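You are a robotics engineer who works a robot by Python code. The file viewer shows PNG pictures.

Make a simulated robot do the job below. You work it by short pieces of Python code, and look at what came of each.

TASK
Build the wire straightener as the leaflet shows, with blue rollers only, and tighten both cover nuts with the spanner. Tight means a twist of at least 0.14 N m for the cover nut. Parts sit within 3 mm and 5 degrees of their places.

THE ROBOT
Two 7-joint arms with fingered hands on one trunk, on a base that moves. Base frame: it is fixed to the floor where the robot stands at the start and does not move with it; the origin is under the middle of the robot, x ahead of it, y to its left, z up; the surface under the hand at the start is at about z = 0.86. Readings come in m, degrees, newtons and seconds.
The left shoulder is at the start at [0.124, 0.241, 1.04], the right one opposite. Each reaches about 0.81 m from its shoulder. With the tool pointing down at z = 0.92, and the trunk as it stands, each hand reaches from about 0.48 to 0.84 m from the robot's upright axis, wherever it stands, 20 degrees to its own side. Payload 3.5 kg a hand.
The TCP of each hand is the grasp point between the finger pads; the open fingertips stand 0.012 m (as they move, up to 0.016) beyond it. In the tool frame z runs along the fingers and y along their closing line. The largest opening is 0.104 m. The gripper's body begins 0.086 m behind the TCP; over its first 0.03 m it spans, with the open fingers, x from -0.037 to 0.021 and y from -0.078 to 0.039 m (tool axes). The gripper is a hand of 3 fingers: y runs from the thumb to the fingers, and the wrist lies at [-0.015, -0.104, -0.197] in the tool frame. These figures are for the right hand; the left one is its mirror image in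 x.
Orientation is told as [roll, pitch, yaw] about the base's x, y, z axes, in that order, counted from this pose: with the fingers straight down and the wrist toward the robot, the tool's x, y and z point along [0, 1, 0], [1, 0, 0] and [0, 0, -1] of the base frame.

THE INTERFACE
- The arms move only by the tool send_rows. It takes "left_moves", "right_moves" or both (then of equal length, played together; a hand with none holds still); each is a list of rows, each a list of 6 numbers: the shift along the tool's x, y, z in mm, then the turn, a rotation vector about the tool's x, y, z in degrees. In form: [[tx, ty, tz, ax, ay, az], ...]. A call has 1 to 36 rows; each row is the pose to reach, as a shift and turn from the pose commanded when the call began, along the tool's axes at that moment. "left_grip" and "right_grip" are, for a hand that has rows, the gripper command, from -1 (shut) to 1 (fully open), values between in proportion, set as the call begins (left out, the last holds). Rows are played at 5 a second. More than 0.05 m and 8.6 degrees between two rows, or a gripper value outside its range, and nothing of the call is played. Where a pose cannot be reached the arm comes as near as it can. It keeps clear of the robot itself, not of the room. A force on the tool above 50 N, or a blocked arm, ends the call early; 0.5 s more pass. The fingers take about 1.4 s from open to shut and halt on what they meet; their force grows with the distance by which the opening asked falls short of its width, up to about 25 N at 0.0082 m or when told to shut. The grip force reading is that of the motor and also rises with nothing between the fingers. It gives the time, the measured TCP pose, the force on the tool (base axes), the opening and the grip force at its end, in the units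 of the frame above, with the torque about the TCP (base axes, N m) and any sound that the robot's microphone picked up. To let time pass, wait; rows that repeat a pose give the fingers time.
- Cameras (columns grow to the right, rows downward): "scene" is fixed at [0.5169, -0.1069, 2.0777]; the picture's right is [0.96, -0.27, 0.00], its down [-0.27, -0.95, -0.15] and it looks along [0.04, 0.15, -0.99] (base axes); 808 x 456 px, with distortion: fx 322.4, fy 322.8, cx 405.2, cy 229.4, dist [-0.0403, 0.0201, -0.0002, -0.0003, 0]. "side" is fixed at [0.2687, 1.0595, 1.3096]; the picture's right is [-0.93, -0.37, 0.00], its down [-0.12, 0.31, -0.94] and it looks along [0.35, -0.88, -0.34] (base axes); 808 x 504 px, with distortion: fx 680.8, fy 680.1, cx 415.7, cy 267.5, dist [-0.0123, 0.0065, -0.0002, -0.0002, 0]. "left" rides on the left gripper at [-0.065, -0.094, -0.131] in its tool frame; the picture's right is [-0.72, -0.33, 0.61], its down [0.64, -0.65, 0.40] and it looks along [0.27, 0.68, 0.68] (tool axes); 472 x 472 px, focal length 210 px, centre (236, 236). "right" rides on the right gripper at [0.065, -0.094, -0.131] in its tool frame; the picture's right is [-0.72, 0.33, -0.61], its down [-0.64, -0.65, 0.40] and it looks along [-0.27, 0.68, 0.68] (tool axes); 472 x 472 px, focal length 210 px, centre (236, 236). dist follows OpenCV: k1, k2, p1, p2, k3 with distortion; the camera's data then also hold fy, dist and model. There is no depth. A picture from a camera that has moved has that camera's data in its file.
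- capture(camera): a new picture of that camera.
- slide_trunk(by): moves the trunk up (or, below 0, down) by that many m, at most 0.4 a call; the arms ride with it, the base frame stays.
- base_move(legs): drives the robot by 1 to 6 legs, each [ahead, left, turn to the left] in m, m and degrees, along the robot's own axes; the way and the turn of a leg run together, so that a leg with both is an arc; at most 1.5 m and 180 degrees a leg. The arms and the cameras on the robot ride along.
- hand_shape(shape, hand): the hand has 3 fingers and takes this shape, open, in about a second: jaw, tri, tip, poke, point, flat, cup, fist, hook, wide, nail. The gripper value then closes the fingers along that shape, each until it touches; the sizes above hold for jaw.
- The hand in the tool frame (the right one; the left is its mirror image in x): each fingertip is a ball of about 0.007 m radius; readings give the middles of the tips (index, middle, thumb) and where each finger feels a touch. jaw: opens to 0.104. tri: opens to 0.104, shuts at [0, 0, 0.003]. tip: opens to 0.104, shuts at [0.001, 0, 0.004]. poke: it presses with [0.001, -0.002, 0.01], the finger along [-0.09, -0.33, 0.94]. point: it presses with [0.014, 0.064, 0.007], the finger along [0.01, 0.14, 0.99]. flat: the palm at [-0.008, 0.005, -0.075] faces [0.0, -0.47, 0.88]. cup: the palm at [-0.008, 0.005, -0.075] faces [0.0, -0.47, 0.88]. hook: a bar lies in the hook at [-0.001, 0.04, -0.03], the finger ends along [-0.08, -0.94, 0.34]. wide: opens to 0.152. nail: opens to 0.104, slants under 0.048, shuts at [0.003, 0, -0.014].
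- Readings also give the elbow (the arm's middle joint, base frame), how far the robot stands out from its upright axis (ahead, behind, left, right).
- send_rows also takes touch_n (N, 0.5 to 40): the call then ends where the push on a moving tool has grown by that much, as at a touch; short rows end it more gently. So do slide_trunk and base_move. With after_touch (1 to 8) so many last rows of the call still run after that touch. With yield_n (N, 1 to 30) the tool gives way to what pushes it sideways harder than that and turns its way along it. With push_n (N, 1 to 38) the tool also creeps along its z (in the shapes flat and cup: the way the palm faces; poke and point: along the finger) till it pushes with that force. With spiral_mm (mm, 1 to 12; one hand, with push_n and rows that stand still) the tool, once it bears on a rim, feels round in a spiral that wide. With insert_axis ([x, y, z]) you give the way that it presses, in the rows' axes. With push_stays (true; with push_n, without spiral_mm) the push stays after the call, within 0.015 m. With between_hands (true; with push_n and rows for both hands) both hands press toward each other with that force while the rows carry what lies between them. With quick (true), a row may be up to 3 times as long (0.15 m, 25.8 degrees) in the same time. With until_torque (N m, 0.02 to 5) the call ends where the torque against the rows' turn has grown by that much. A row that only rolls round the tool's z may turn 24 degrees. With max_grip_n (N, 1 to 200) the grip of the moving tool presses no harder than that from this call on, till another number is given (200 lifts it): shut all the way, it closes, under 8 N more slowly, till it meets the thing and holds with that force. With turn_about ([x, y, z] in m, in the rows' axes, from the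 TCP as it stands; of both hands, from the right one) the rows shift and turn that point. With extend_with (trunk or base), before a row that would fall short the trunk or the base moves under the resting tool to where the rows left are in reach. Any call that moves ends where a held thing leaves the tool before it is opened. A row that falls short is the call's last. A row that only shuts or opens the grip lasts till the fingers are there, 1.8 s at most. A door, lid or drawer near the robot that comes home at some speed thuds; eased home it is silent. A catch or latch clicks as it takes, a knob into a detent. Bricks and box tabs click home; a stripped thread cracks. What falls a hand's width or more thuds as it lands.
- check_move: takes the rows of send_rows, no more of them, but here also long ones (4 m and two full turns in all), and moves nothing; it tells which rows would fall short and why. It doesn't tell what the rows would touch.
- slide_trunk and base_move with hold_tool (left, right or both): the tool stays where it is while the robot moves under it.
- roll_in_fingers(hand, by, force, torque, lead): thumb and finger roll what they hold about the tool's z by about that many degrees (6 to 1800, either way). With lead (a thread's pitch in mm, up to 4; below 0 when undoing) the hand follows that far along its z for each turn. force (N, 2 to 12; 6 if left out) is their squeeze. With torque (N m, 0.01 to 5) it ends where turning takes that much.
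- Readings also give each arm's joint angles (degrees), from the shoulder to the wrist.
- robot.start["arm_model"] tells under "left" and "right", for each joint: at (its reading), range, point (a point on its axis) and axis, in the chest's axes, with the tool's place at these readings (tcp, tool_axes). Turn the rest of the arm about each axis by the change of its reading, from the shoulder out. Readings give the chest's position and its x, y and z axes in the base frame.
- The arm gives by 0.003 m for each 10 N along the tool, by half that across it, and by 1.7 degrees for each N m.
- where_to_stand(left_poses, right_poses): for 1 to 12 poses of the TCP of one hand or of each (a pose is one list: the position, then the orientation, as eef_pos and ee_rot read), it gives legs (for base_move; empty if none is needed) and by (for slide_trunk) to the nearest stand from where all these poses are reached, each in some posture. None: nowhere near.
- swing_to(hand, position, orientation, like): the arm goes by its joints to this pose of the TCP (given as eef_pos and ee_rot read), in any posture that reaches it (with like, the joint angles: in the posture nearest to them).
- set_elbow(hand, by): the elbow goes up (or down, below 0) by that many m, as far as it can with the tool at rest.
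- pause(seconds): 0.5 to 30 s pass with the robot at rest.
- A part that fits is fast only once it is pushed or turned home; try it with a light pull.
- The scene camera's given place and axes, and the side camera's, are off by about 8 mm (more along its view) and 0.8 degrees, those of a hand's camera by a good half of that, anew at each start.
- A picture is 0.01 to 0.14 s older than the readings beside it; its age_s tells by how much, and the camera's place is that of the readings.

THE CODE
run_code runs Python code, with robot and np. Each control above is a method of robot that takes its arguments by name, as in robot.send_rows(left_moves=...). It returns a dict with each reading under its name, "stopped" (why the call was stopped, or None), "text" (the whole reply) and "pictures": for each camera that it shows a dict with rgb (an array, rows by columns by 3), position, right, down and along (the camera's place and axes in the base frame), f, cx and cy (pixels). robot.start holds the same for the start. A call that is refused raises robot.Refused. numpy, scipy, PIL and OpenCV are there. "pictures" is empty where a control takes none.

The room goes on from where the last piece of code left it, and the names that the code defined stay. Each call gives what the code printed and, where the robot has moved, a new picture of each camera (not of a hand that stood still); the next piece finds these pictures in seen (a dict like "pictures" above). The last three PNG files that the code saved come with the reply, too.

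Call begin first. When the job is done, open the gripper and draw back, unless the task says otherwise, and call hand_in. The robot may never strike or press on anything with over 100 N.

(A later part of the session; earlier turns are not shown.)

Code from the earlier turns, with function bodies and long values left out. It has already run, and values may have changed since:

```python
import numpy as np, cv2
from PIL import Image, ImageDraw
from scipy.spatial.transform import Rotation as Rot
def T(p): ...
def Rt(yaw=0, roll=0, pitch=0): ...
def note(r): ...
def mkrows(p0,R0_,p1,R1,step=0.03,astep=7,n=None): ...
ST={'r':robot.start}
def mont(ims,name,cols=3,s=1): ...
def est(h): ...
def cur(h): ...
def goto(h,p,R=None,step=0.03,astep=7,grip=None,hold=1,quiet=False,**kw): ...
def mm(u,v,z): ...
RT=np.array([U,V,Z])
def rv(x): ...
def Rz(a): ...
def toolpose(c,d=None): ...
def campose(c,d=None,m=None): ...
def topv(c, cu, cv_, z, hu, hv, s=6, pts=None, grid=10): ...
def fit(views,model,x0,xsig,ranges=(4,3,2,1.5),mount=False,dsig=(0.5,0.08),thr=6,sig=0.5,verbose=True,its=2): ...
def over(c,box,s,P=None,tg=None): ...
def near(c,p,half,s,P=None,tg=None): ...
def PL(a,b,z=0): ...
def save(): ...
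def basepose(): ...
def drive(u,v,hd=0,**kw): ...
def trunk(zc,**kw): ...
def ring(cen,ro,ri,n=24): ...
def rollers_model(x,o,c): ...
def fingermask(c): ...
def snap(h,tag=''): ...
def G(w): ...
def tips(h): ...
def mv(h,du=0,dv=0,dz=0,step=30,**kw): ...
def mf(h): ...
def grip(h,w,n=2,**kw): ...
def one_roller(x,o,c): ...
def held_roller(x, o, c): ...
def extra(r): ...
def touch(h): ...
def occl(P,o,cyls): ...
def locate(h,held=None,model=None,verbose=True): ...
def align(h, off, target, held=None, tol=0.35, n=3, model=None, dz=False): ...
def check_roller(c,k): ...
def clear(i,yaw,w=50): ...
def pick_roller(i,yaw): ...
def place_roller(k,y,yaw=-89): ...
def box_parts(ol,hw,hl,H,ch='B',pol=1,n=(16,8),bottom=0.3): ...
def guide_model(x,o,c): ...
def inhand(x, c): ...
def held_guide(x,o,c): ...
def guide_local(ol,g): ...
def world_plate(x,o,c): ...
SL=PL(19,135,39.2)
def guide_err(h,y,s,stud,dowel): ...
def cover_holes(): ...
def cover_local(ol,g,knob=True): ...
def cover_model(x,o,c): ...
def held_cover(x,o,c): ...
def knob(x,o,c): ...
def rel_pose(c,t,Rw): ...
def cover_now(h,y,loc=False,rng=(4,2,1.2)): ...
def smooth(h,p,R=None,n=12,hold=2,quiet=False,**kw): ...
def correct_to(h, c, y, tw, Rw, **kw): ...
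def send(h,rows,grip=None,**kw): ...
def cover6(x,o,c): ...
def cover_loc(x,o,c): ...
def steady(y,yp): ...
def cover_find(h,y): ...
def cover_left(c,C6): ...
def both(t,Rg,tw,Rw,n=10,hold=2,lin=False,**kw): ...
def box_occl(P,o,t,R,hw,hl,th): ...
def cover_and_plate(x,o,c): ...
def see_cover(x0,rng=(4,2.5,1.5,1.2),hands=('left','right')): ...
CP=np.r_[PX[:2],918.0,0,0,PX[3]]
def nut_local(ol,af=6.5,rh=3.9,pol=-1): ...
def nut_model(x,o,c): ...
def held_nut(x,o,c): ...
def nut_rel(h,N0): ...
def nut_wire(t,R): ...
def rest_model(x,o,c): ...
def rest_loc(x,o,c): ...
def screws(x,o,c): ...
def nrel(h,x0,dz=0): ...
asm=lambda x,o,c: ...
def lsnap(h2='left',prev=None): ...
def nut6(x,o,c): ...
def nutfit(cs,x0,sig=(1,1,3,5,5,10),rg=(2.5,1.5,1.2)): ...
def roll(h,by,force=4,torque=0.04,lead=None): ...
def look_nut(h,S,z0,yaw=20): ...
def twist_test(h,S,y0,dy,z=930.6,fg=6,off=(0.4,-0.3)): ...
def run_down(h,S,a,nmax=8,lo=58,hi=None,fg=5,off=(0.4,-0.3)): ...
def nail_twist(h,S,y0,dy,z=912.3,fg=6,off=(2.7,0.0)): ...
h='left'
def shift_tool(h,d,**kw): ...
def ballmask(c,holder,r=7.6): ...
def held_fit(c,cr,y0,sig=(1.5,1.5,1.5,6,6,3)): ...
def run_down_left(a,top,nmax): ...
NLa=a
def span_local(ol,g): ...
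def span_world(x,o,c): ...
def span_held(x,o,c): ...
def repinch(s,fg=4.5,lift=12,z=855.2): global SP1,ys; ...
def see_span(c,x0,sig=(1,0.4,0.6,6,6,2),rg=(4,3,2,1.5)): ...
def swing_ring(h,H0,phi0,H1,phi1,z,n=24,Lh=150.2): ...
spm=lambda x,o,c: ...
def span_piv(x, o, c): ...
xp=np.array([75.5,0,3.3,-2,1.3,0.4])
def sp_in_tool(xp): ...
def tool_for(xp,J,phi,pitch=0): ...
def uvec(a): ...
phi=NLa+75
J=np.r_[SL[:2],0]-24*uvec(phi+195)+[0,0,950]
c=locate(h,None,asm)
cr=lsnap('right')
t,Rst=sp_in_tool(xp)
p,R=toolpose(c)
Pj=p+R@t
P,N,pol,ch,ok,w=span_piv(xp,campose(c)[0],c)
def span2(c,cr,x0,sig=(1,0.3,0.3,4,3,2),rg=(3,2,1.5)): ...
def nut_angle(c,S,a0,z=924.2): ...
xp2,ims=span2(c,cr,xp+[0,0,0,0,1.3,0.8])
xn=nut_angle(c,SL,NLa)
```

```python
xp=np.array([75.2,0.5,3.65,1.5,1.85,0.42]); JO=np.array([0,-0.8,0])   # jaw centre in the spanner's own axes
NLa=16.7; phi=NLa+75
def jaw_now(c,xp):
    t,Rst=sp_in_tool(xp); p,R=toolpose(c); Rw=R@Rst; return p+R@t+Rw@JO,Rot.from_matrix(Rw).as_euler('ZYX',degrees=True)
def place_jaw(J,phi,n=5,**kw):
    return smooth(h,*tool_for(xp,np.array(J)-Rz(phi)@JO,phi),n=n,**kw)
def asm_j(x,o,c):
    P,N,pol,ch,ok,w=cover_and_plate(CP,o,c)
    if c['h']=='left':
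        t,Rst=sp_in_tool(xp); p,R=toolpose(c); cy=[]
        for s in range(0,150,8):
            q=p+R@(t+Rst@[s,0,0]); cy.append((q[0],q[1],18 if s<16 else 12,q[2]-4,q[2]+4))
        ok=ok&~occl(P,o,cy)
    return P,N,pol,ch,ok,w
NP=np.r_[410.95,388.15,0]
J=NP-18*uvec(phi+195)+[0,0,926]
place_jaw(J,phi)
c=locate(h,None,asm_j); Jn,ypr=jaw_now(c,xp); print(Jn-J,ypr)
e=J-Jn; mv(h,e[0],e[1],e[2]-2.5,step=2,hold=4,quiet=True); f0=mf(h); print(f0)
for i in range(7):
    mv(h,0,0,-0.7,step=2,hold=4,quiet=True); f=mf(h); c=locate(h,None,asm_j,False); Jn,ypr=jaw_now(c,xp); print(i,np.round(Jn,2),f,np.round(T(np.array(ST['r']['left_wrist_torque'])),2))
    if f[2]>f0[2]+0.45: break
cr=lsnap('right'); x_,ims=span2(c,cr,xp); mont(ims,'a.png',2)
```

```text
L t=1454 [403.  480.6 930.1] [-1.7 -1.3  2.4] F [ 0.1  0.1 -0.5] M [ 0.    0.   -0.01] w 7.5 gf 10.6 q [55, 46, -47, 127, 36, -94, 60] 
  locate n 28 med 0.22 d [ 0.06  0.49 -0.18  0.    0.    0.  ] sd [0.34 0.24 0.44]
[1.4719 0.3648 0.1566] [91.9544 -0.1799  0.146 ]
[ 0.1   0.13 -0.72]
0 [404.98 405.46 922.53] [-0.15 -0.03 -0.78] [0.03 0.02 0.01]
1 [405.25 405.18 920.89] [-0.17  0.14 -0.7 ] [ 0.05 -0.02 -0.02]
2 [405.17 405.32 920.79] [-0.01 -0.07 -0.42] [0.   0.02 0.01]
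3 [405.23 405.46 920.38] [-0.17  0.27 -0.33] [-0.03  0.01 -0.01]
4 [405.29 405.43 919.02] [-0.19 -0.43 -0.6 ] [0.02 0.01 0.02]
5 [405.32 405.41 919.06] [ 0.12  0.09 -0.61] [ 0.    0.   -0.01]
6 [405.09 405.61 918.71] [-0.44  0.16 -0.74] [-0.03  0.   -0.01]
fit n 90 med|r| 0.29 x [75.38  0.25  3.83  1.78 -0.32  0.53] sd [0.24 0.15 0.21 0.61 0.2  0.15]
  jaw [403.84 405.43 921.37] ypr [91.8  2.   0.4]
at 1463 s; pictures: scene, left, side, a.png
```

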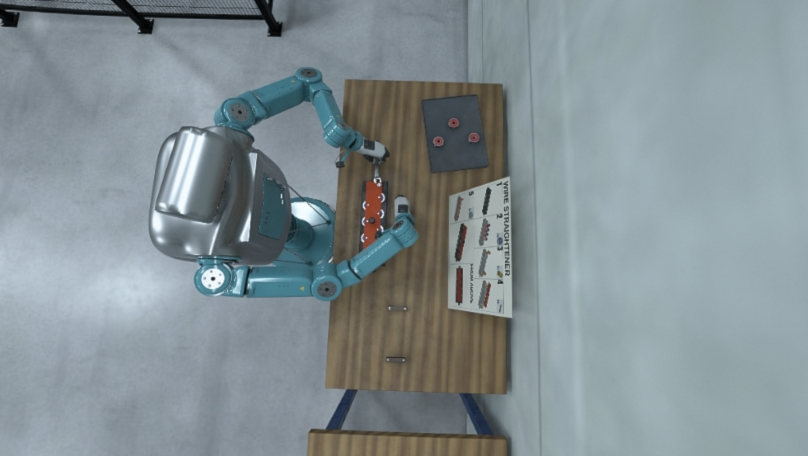

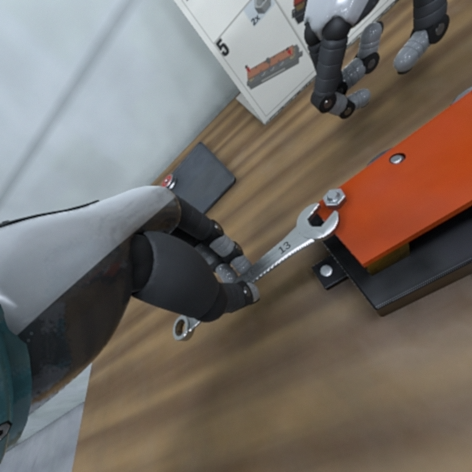

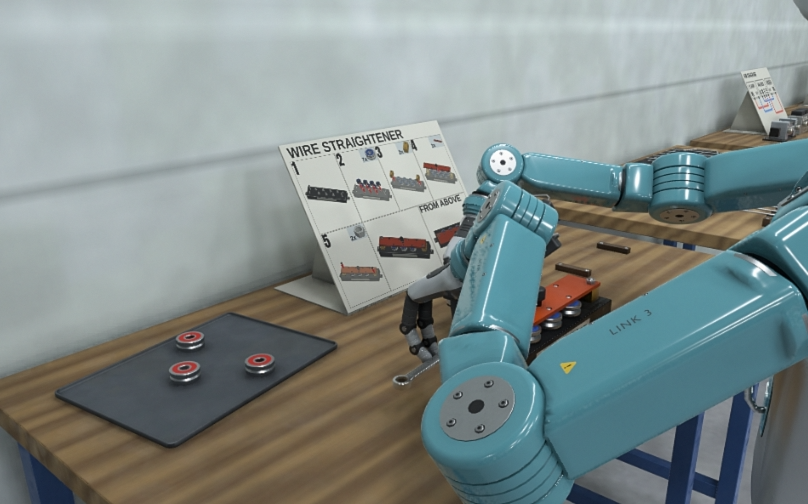

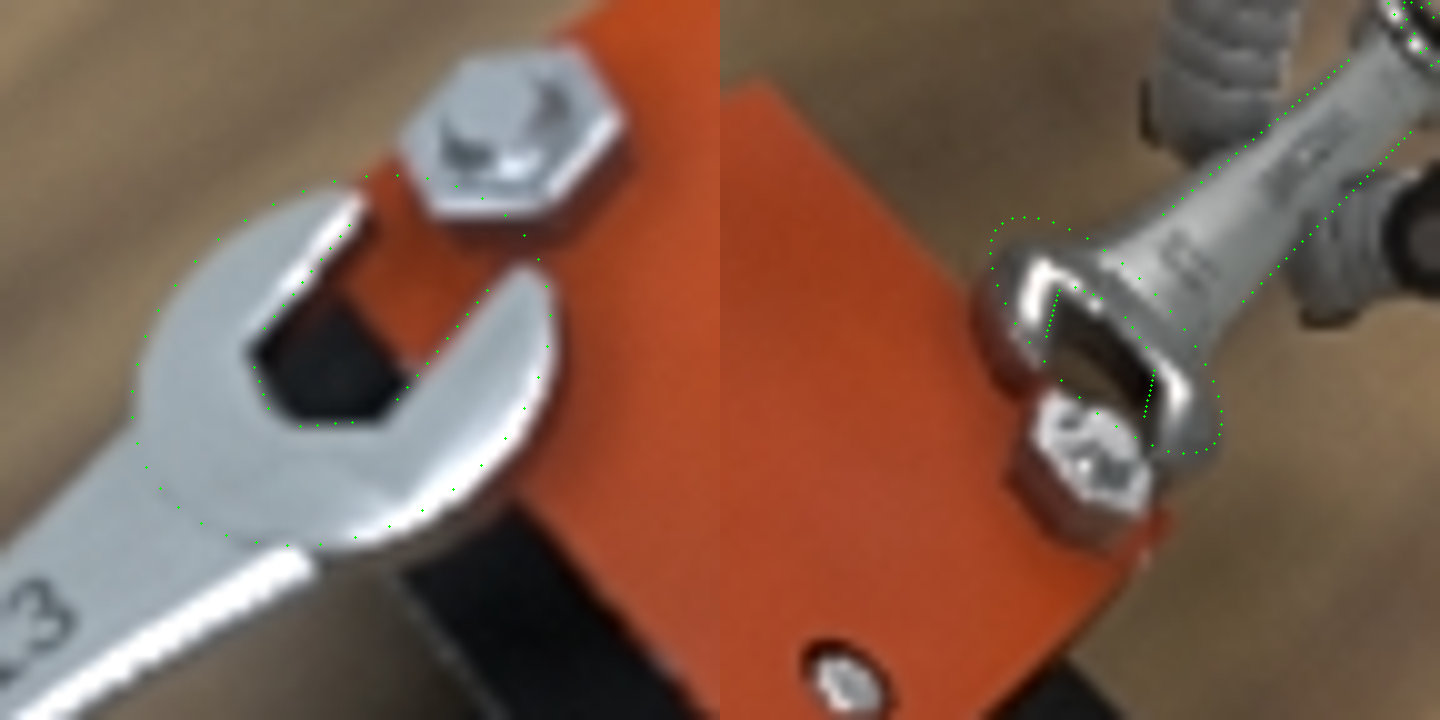

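```python
mv(h,0,0,2.2,step=2,hold=3,quiet=True)
c=locate(h,None,asm_j,False); cr=lsnap('right'); x_,ims0=span2(c,cr,xp+[0,0,0,0,-0.8,0]); print(mf(h))
xp=x_.copy(); xp[3]=1.5
Jn,ypr=jaw_now(c,xp); print(Jn,ypr)
ax=uvec(ypr[0]+195); nn=uvec(ypr[0]+285); d=NP-Jn; print('along',d@ax,'across',d@nn)
st=nn*(d@nn)+ax*7
mv(h,st[0],st[1],0,step=2,hold=4,touch_n=3); print(mf(h))
c=locate(h,None,asm_j,False); cr=lsnap('right'); x_,ims=span2(c,cr,xp)
mont(ims0+ims,'a.png',2)
```

```text
fit n 96 med|r| 0.27 x [75.4   0.5   3.99  0.78  1.52 -1.65] sd [0.24 0.15 0.2  0.59 0.19 0.14]
  jaw [407.38 405.05 920.21] ypr [94.1  0.2 -0.5]
[-0.35  0.17 -0.74]
[408.1786 405.1115 920.2067] [94.0808  0.1806  0.1823]
along 16.935622629747446 across -2.925553946426328
L t=1466 [400.7 472.6 924.7] [-1.7 -1.5  2. ] F [ 0.9  0.2 -0.7] M [-0.03 -0.03  0.07] w 6.6 gf 11.2 q [55, 45, -48, 127, 34, -94, 61] 
[ 0.3   0.16 -0.91]
fit n 93 med|r| 0.36 x [75.72  0.83  4.61  0.29  2.48 -2.79] sd [0.24 0.15 0.19 0.6  0.15 0.11]
  jaw [408.5  397.22 918.82] ypr [94.8 -0.7 -1.1]
at 1466 s; pictures: scene, left, side, a.png
```

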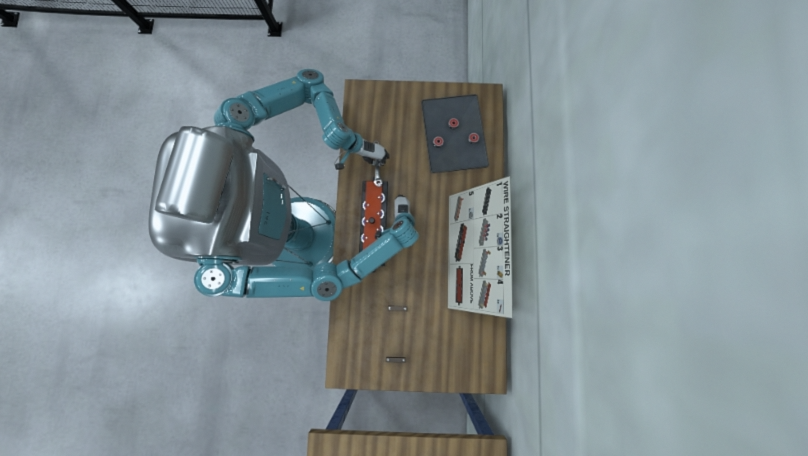

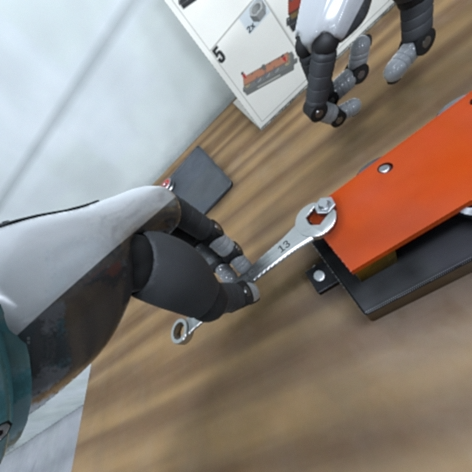

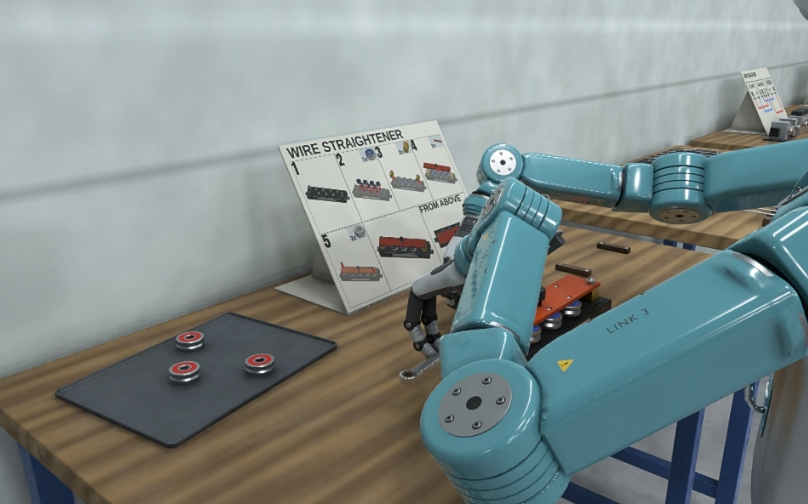

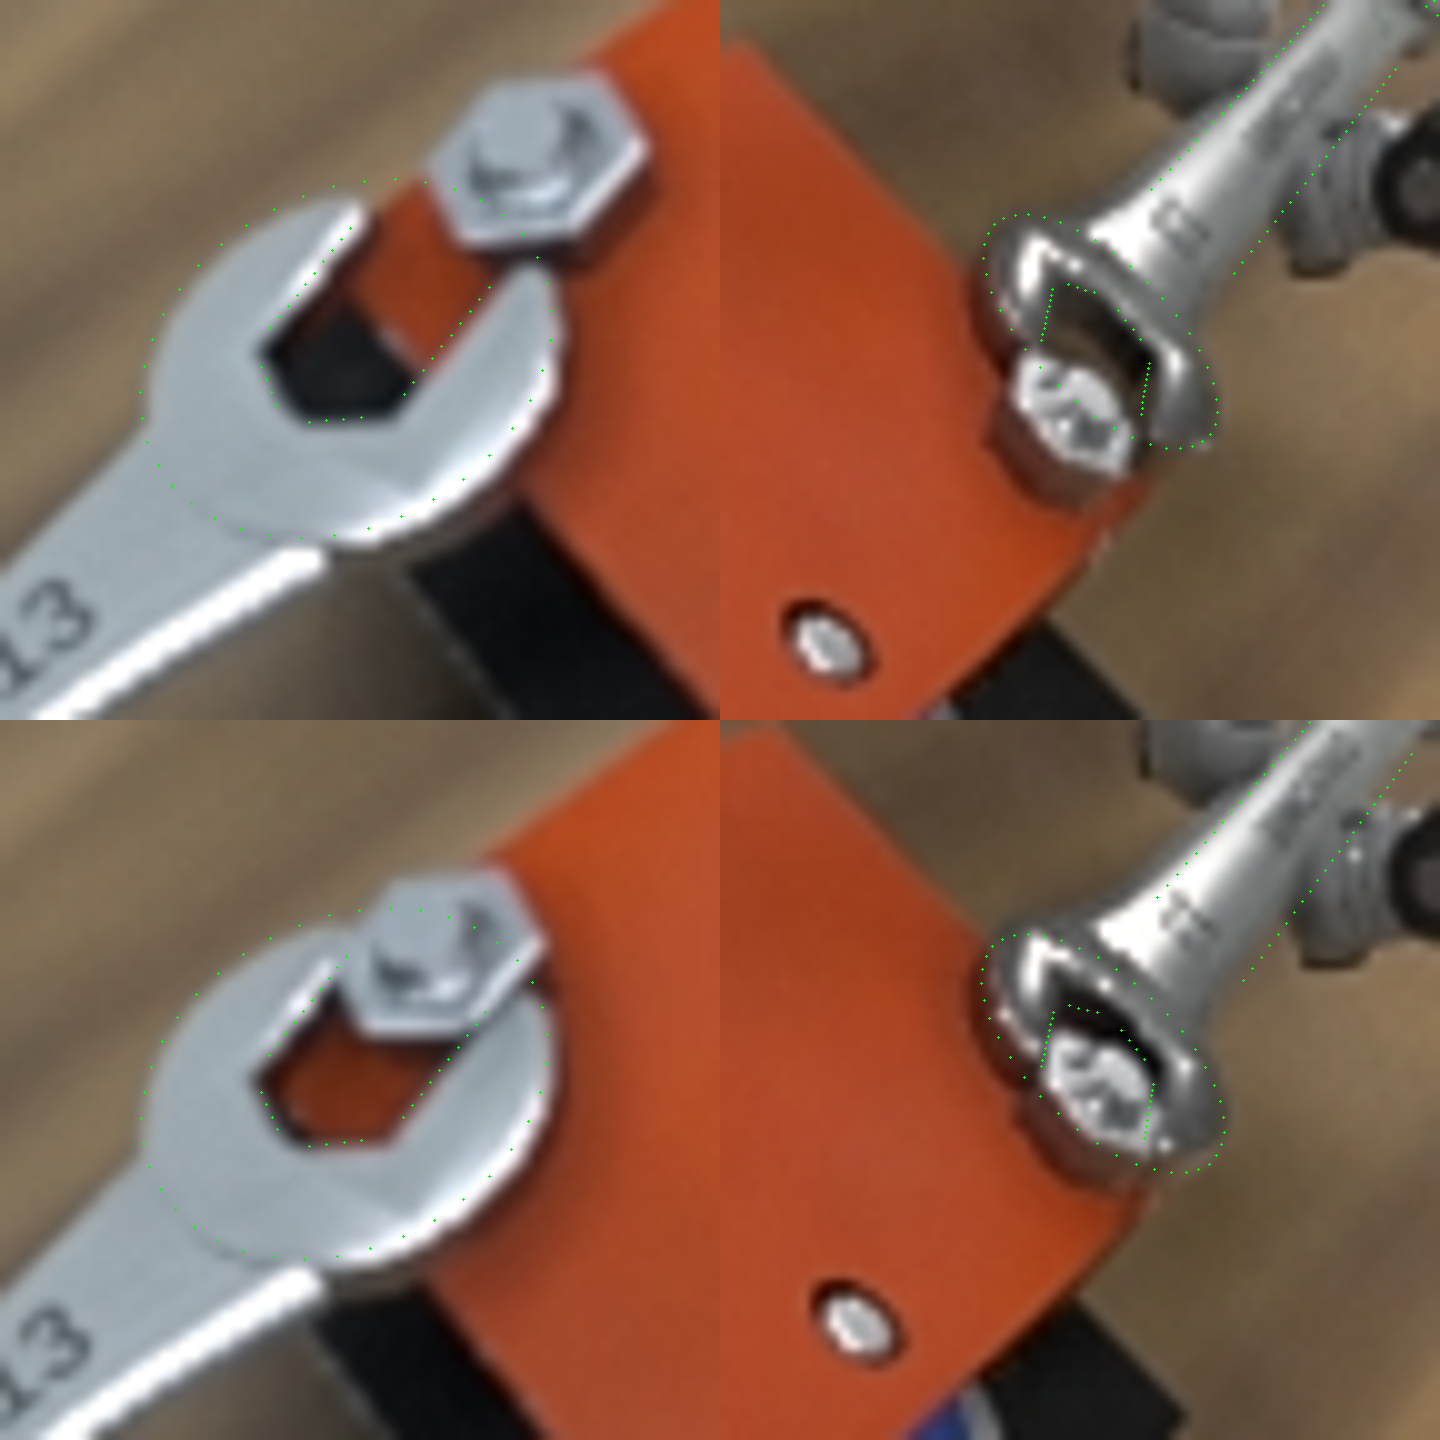

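```python
print(tips(h),touch(h))
def fm(h,n=1,sec=0.5):
    Fs=[];Ms=[]
    for i in range(n):
        r=note(robot.pause(seconds=sec)); Fs.append(T(np.array(r[h+'_mean force']))); Ms.append(T(np.array(r[h+'_wrist_torque'])))
    return np.mean(Fs,0),np.mean(Ms,0)
ax=uvec(NLa+270); nn=uvec(NLa)
for i in range(7):
    stp=2.5 if i<3 else 1.0
    mv(h,*(ax*stp),step=2,hold=4,quiet=True); f=mf(h); print(i,np.round(T(est(h)[0])*1000,1),'F along %.2f across %.2f z %.2f'%(f@ax,f@nn,f[2]),ST['r']['left_width'])
    if f@ax<-0.9: break
print(tips(h),touch(h)); print([k for k in ST['r'] if 'mean' in k])
c=locate(h,None,asm_j,False); cr=lsnap('right')
mont([near(c,np.r_[NP[:2],922],30,12),near(cr,np.r_[NP[:2],922],30,12)],'a.png',2)
```

```text
[[-6.6, 10.8, 2.9], [11.1, 11.9, 4.2], [-0.7, -12.5, 2.5]] ['left_touch: [[-0.0064, 0.007, 0.004], [0.0109, 0.0052, 0.004], [-0.0006, -0.0066, 0.0035]]']
0 [401.  470.4 924. ] F along -2.05 across 1.11 z -0.51 0.0066
[[-6.6, 10.8, 2.9], [11.1, 11.9, 4.2], [-0.3, -12.0, 3.0]] ['left_touch: [[-0.0065, 0.007, 0.0046], [0.01, 0.0058, 0.004], [0.0, -0.0072, 0.0032]]']
['left_mean force', 'right_mean force']
at 1468 s; pictures: scene, side, a.png
```

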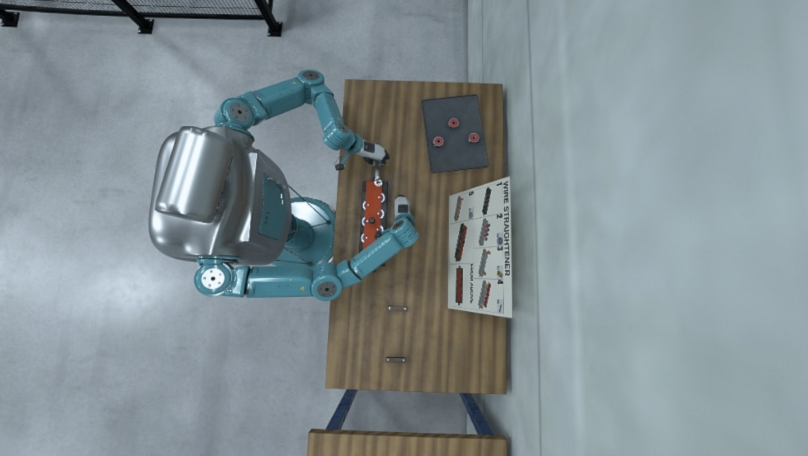

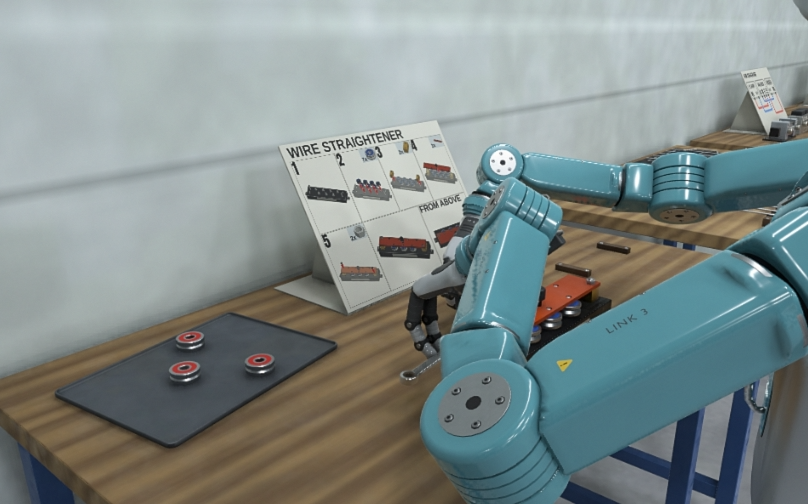

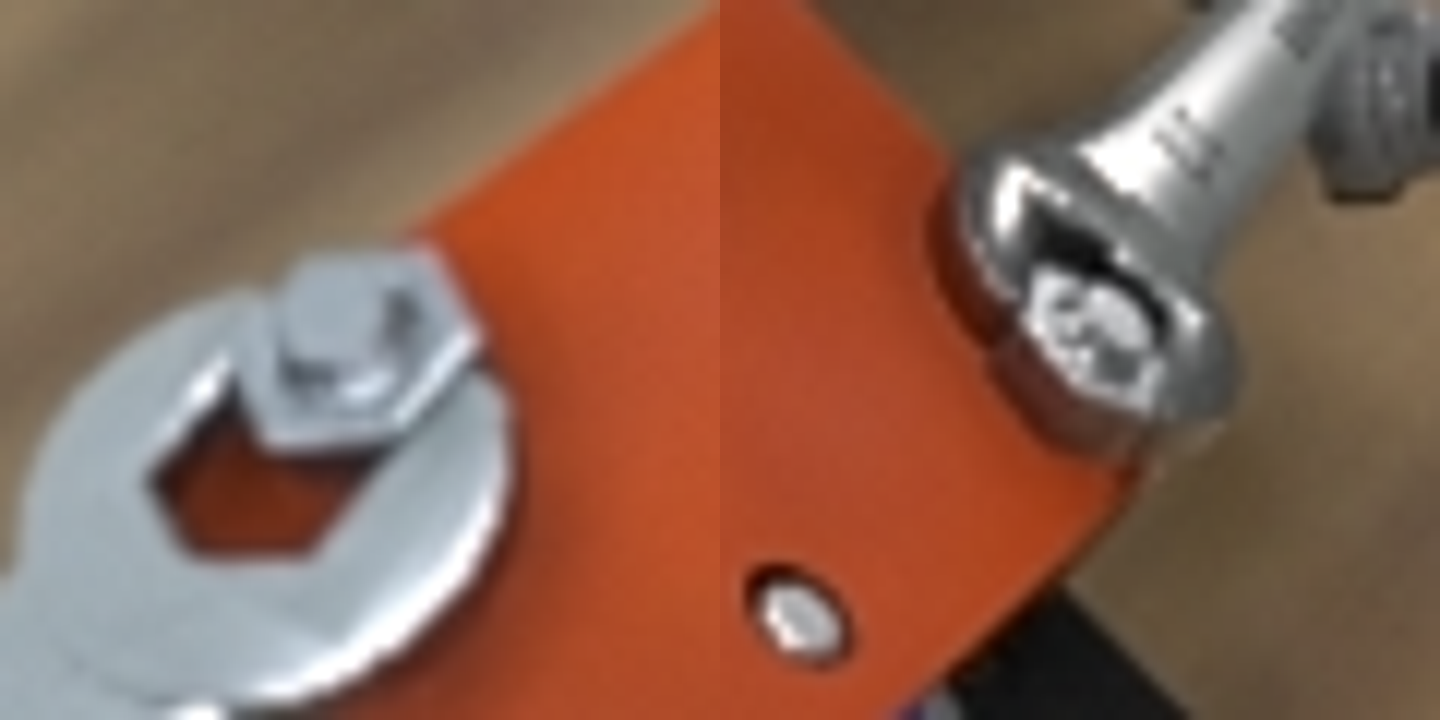

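```python
for i in range(10):
    f=mf(h); al=f@ax; ac=f@nn
    d=nn*np.clip(2.0*ac,-2,2)*(abs(ac)>0.35)+ax*(1.5 if al>-0.9 else 0)
    if np.linalg.norm(d)<0.1: break
    mv(h,*d,step=2,hold=4,quiet=True); f=mf(h); print(i,np.round(T(est(h)[0])*1000,1),'F along %.2f across %.2f z %.2f'%(f@ax,f@nn,f[2]),ST['r']['left_width'])
print(tips(h),touch(h))
c=locate(h,None,asm_j,False); cr=lsnap('right')
mont([near(c,np.r_[NP[:2],922],30,12),near(cr,np.r_[NP[:2],922],30,12)],'a.png',2)
```

```text
0 [403.1 470.8 924.1] F along 0.45 across 0.61 z -0.72 0.0066
1 [405.7 468.4 924.6] F along -0.35 across 0.05 z -0.62 0.0067
2 [405.6 467.8 924.5] F along -0.30 across 0.07 z -0.85 0.008
3 [405.8 467.  923.4] F along 0.01 across 0.12 z -0.73 0.008
4 [406.  465.6 923.8] F along -0.61 across -0.06 z -0.88 0.008
5 [406.5 464.  923.5] F along -1.23 across 0.20 z -0.60 0.0082
[[-6.6, 10.8, 2.9], [11.1, 11.9, 4.2], [-0.7, -12.1, 3.1]] ['left_touch: [[-0.006, 0.0069, 0.0042], [0.0114, 0.0056, 0.0035], [-0.0011, -0.0073, 0.0036]]']
at 1474 s; pictures: scene, left, side, a.png
```

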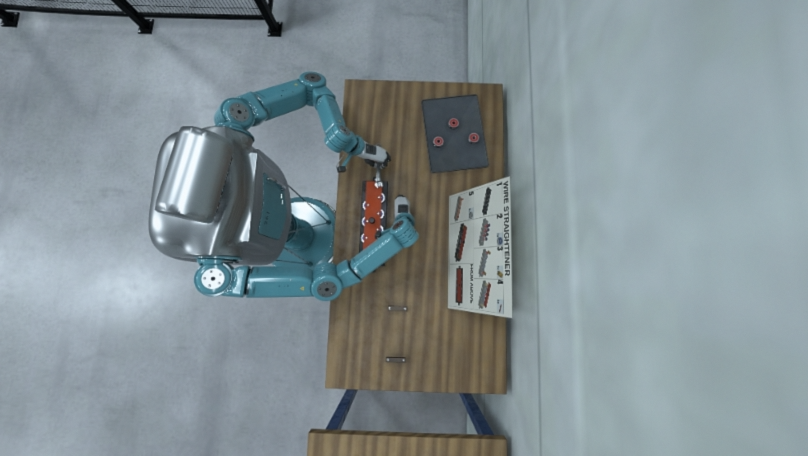

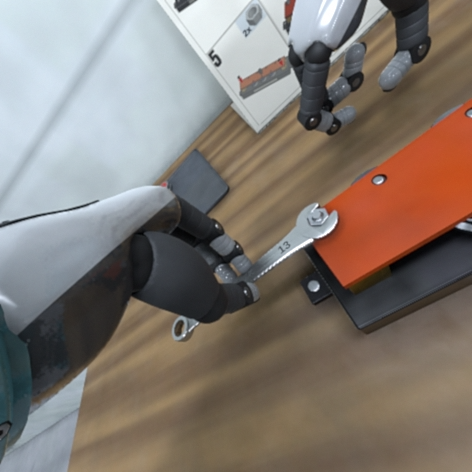

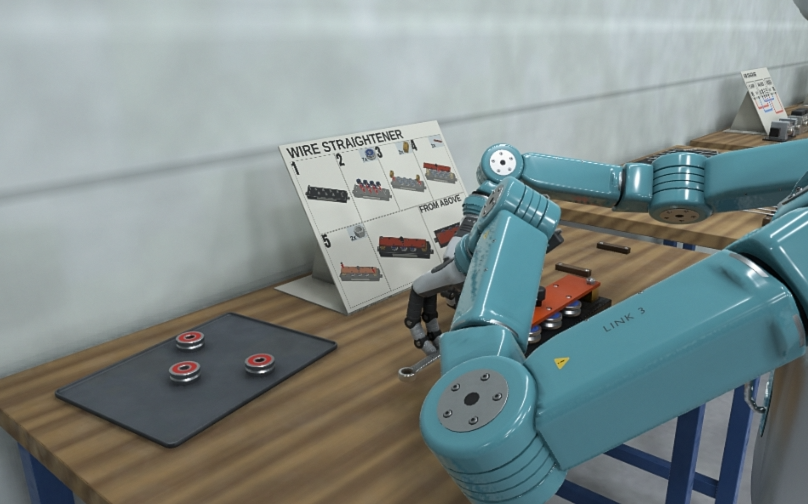

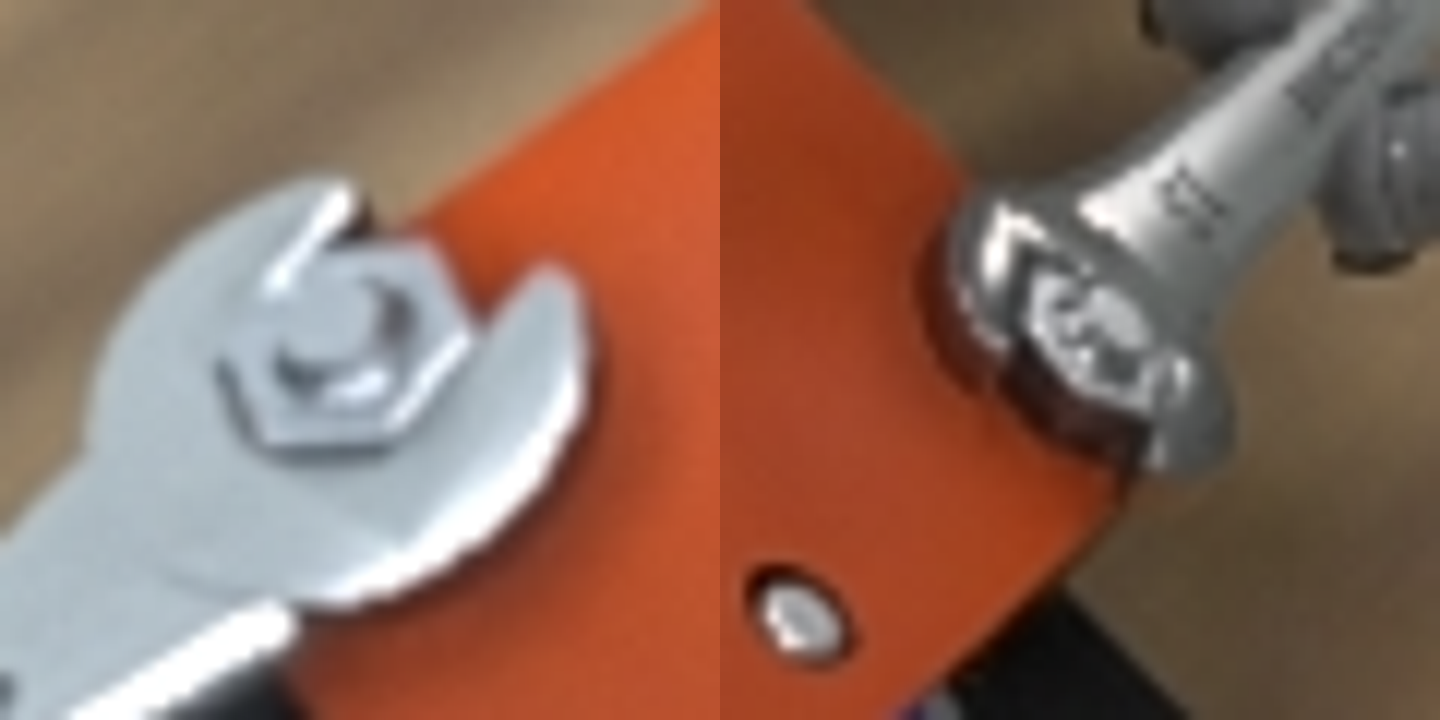

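```python
def torque_at(h,NP,n=4):
    F,M=fm(h,n); p=T(est(h)[0])*1000; r=(p-NP)*[1,1,0]; rad=r/np.linalg.norm(r)
    tz=M[2]+np.cross(r/1000,F)[2]
    return tz,F@rad,F,M,np.degrees(np.arctan2(r[1],r[0]))
def turn(h,NP,dphi,dr=0,n=2,**kw):
    p0,Rc=cur(h); p=RT@p0*1000; rows=[]; r=(p-NP)*[1,1,0]; rad=r/np.linalg.norm(r)
    for f in list(np.arange(1,n+1)/n)+[1]:
        D_=Rz(-dphi*f); p1=NP+D_@(p-NP+rad*dr*f)
        rows.append(mkrows(p0,Rc,mm(*p1),RT.T@D_@RT@Rc,n=1)[0])
    return send(h,rows,**kw)
def tighten(h,NP,goal,nmax=12,step=3):
    log=[]; tz,fr,F,M,ang=torque_at(h,NP)
    print('start tz %.3f radial %.2f ang %.1f'%(tz,fr,ang))
    for i in range(nmax):
        dr=np.clip((fr-0.8)*0.35,-0.5,0.5) if abs(fr-0.8)>0.6 else 0
        turn(h,NP,step if tz<0.6*goal else step/2,dr)
        tz,fr,F,M,ang=torque_at(h,NP); c=snap(h); log.append(c)
        print(i,'tz %.3f (Mz %.3f) radial %.2f Fz %.2f ang %.1f w %.1f'%(tz,M[2],fr,F[2],ang,ST['r'][h+'_width']*1000),touch(h)[0][12:] if touch(h) else 'NO TOUCH')
        if tz>=goal or len(touch(h))==0: break
    return log
log=tighten(h,NP,0.23,nmax=6)
mont([over(c,(270,180,360,270),5) for c in log],'a.png',3)
```

```text
start tz 0.012 radial 1.65 ang 93.4
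0 tz 0.024 (Mz 0.000) radial 0.17 Fz -0.80 ang 90.6 w 8.2 [[-0.0057, 0.0056, 0.0034], [0.0112, 0.0058, 0.0036], [0.0006, -0.0072, 0.0029]]
1 tz 0.082 (Mz -0.003) radial -0.19 Fz -0.84 ang 87.3 w 8.3 [[-0.0064, 0.0058, 0.0042], [0.0111, 0.0063, 0.0043], [-0.0006, -0.0073, 0.0021]]
2 tz 0.028 (Mz 0.005) radial 1.61 Fz -0.67 ang 83.7 w 7.5 [[-0.0063, 0.0066, 0.0039], [0.0123, 0.0063, 0.0039], [-0.0003, -0.0074, 0.0031]]
3 tz 0.034 (Mz -0.015) radial -0.20 Fz -0.80 ang 81.1 w 7.4 [[-0.006, 0.0054, 0.0036], [0.0109, 0.0056, 0.0037], [0.0005, -0.0083, 0.0044]]
4 tz 0.029 (Mz -0.010) radial -0.89 Fz -0.61 ang 78.2 w 7.2 [[-0.0068, 0.0063, 0.0039], [0.012, 0.006, 0.0037], [0.0002, -0.0064, 0.0045]]
5 tz 0.113 (Mz 0.010) radial 1.13 Fz -0.77 ang 75.9 w 7.2 [[-0.0055, 0.0071, 0.004], [0.0107, 0.0063, 0.0041], [0.0003, -0.0071, 0.0029]]
at 1493 s; pictures: scene, left, side, a.png
```

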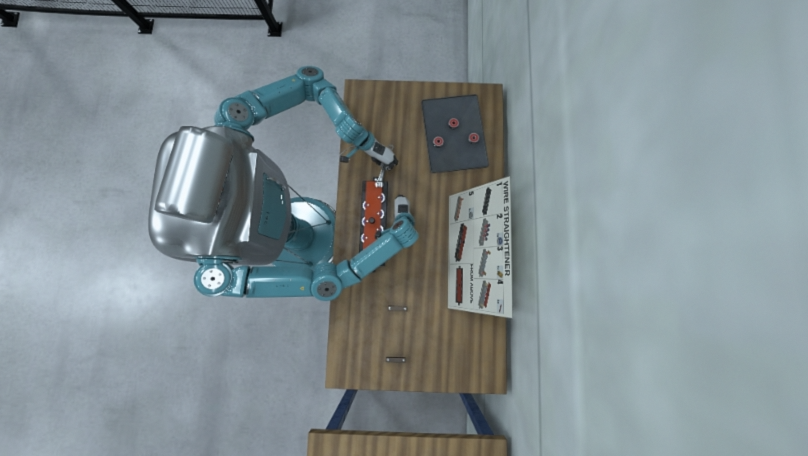

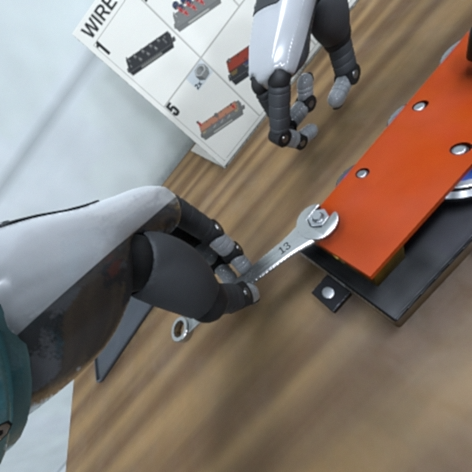

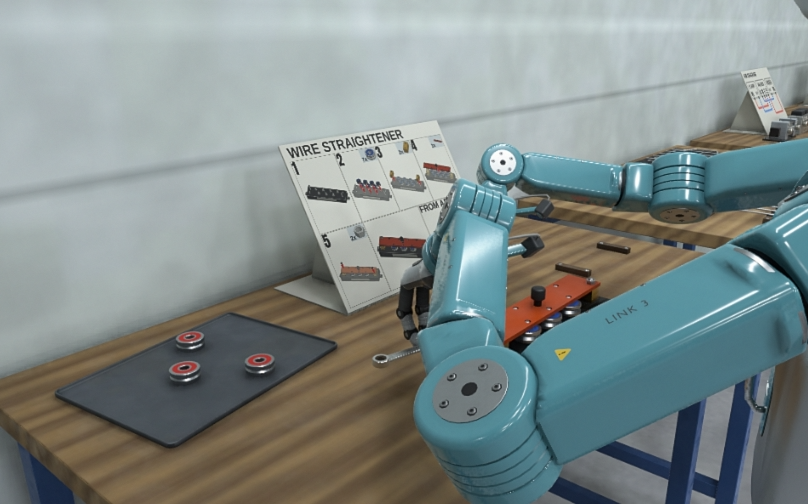

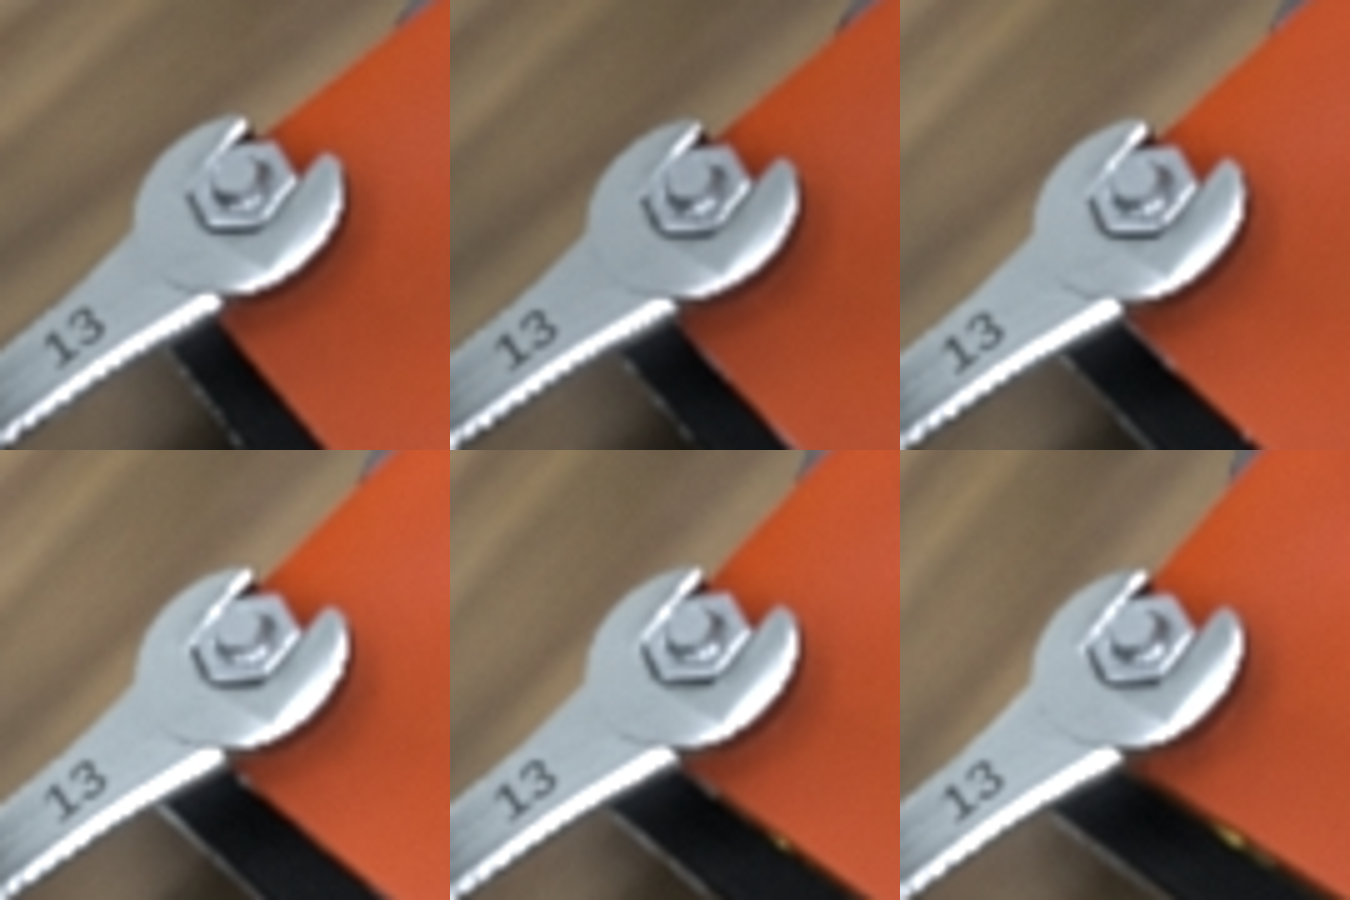

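```python
log=tighten(h,NP,0.23,nmax=6)
mont([over(c,(270,180,360,270),5) for c in log],'a.png',3)
```

```text
start tz 0.089 radial 1.26 ang 75.8
0 tz 0.061 (Mz 0.002) radial 2.14 Fz -0.85 ang 72.6 w 7.2 [[-0.0053, 0.0064, 0.0039], [0.0106, 0.0055, 0.0034], [0.0004, -0.0064, 0.0037]]
1 tz 0.136 (Mz 0.015) radial 1.96 Fz -0.74 ang 69.1 w 7.2 [[-0.0059, 0.006, 0.0037], [0.0104, 0.0054, 0.0043], [-0.0007, -0.0062, 0.0033]]
2 tz 0.110 (Mz 0.010) radial 2.01 Fz -0.73 ang 66.5 w 7.2 [[-0.0061, 0.0059, 0.0045], [0.0112, 0.0057, 0.0043], [-0.0001, -0.0076, 0.0035]]
3 tz 0.132 (Mz -0.020) radial 0.05 Fz -0.98 ang 63.3 w 7.2 [[-0.0056, 0.0056, 0.0043], [0.0107, 0.0073, 0.0035], [-0.0014, -0.0078, 0.004]]
4 tz 0.137 (Mz -0.007) radial 1.58 Fz -0.55 ang 60.3 w 8.3 [[-0.0046, 0.0058, 0.0045], [0.0109, 0.0064, 0.0042], [-0.0004, -0.0067, 0.0031]]
5 tz 0.133 (Mz -0.010) radial -0.97 Fz -0.81 ang 58.3 w 8.4 [[-0.0048, 0.0064, 0.0041], [0.0111, 0.0066, 0.0041], [0.0003, -0.0067, 0.0031]]
at 1512 s; pictures: scene, left, side, a.png
```

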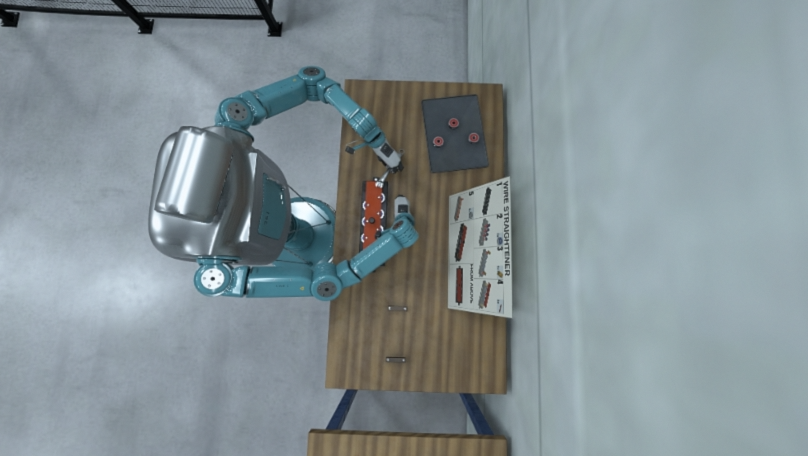

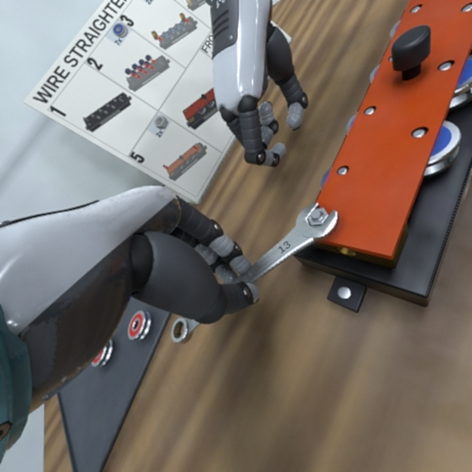

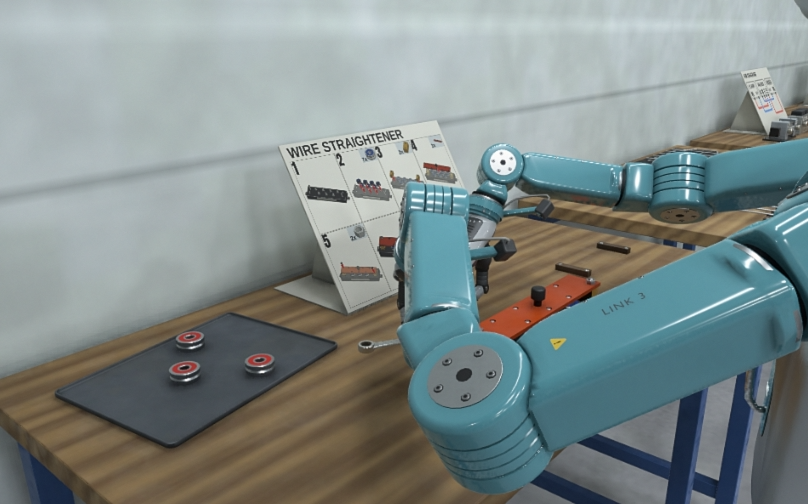

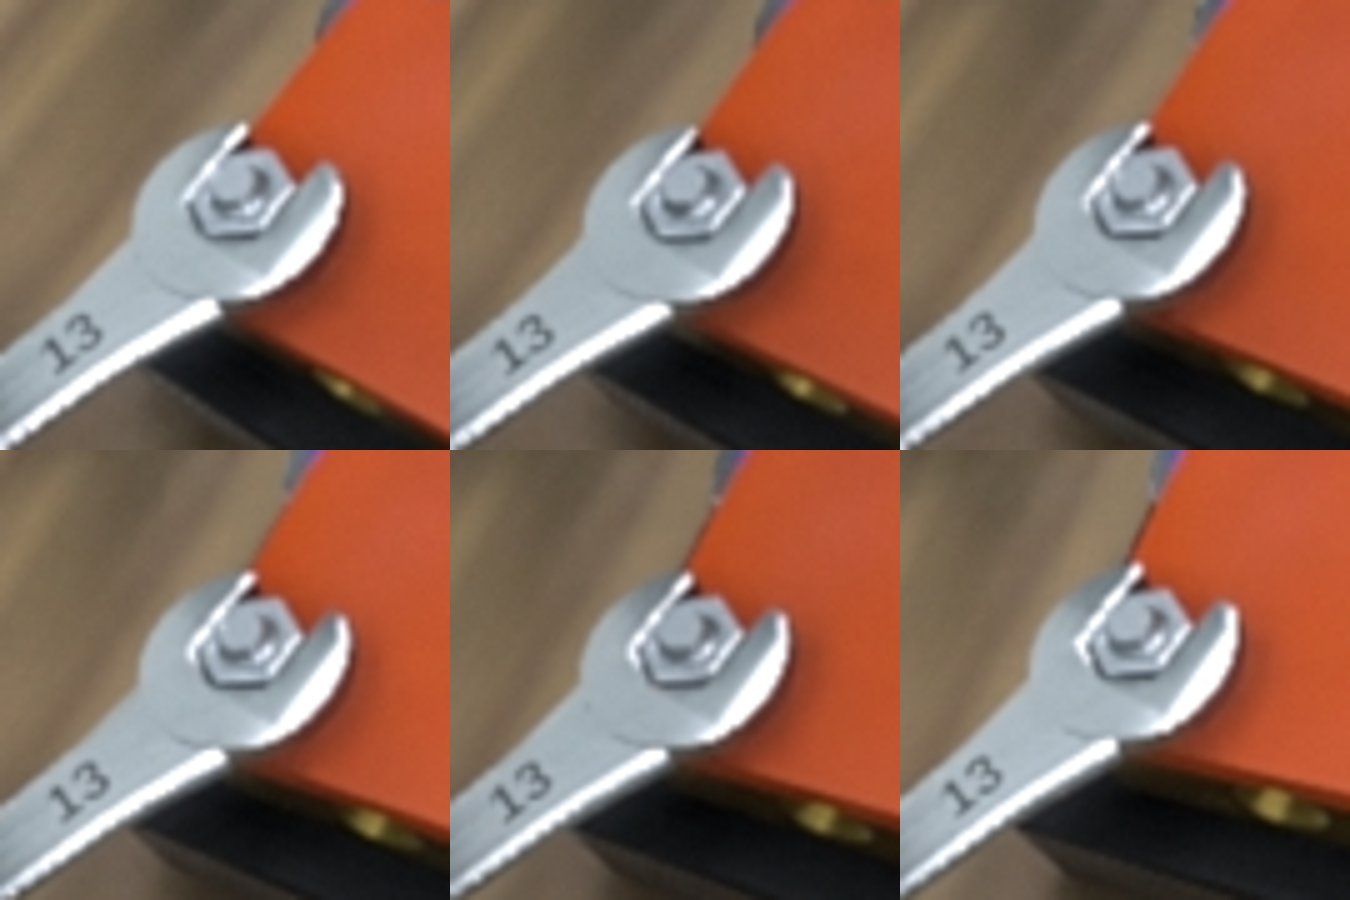

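```python
cr0=lsnap('right')
mv('right',0,-35,0,step=15,hold=2)
log=tighten(h,NP,0.23,nmax=5)
cr=lsnap('right')
mont([over(c,(270,180,360,270),5) for c in log]+[near(k,np.r_[NP[:2],922],25,9) for k in (cr0,cr)],'a.png',4)
```

```text
R t=1513 [492.  255.9 899.2] [-0.1  0.  90. ] F [-0.4  0.2  0.4] M [-0.   -0.03  0.01] w 24.4 gf 0.1 q [78, 10, -58, 55, 87, -76, -55] 
start tz 0.164 radial -0.83 ang 58.4
0 tz 0.137 (Mz -0.018) radial 1.13 Fz -0.55 ang 56.7 w 8.1 [[-0.0055, 0.0056, 0.0042], [0.0115, 0.0063, 0.0044], [0.0008, -0.0069, 0.0031]]
1 tz 0.145 (Mz 0.015) radial 0.40 Fz -0.66 ang 53.0 w 8.1 [[-0.0055, 0.0061, 0.0042], [0.0105, 0.0055, 0.0034], [-0.0006, -0.007, 0.0034]]
2 tz 0.183 (Mz -0.005) radial 0.45 Fz -0.97 ang 51.1 w 8.2 [[-0.0052, 0.006, 0.0039], [0.0108, 0.0061, 0.0037], [0.0, -0.0075, 0.0028]]
3 tz 0.193 (Mz 0.000) radial 0.50 Fz -0.85 ang 49.4 w 8.2 [[-0.0042, 0.0065, 0.0034], [0.011, 0.0057, 0.0031], [0.0001, -0.0065, 0.0033]]
4 tz 0.174 (Mz 0.008) radial 0.50 Fz -0.73 ang 49.2 w 8.2 [[-0.006, 0.0058, 0.0038], [0.0114, 0.0067, 0.004], [0.0004, -0.0067, 0.0031]]
at 1529 s; pictures: scene, right, left, side, a.png
```

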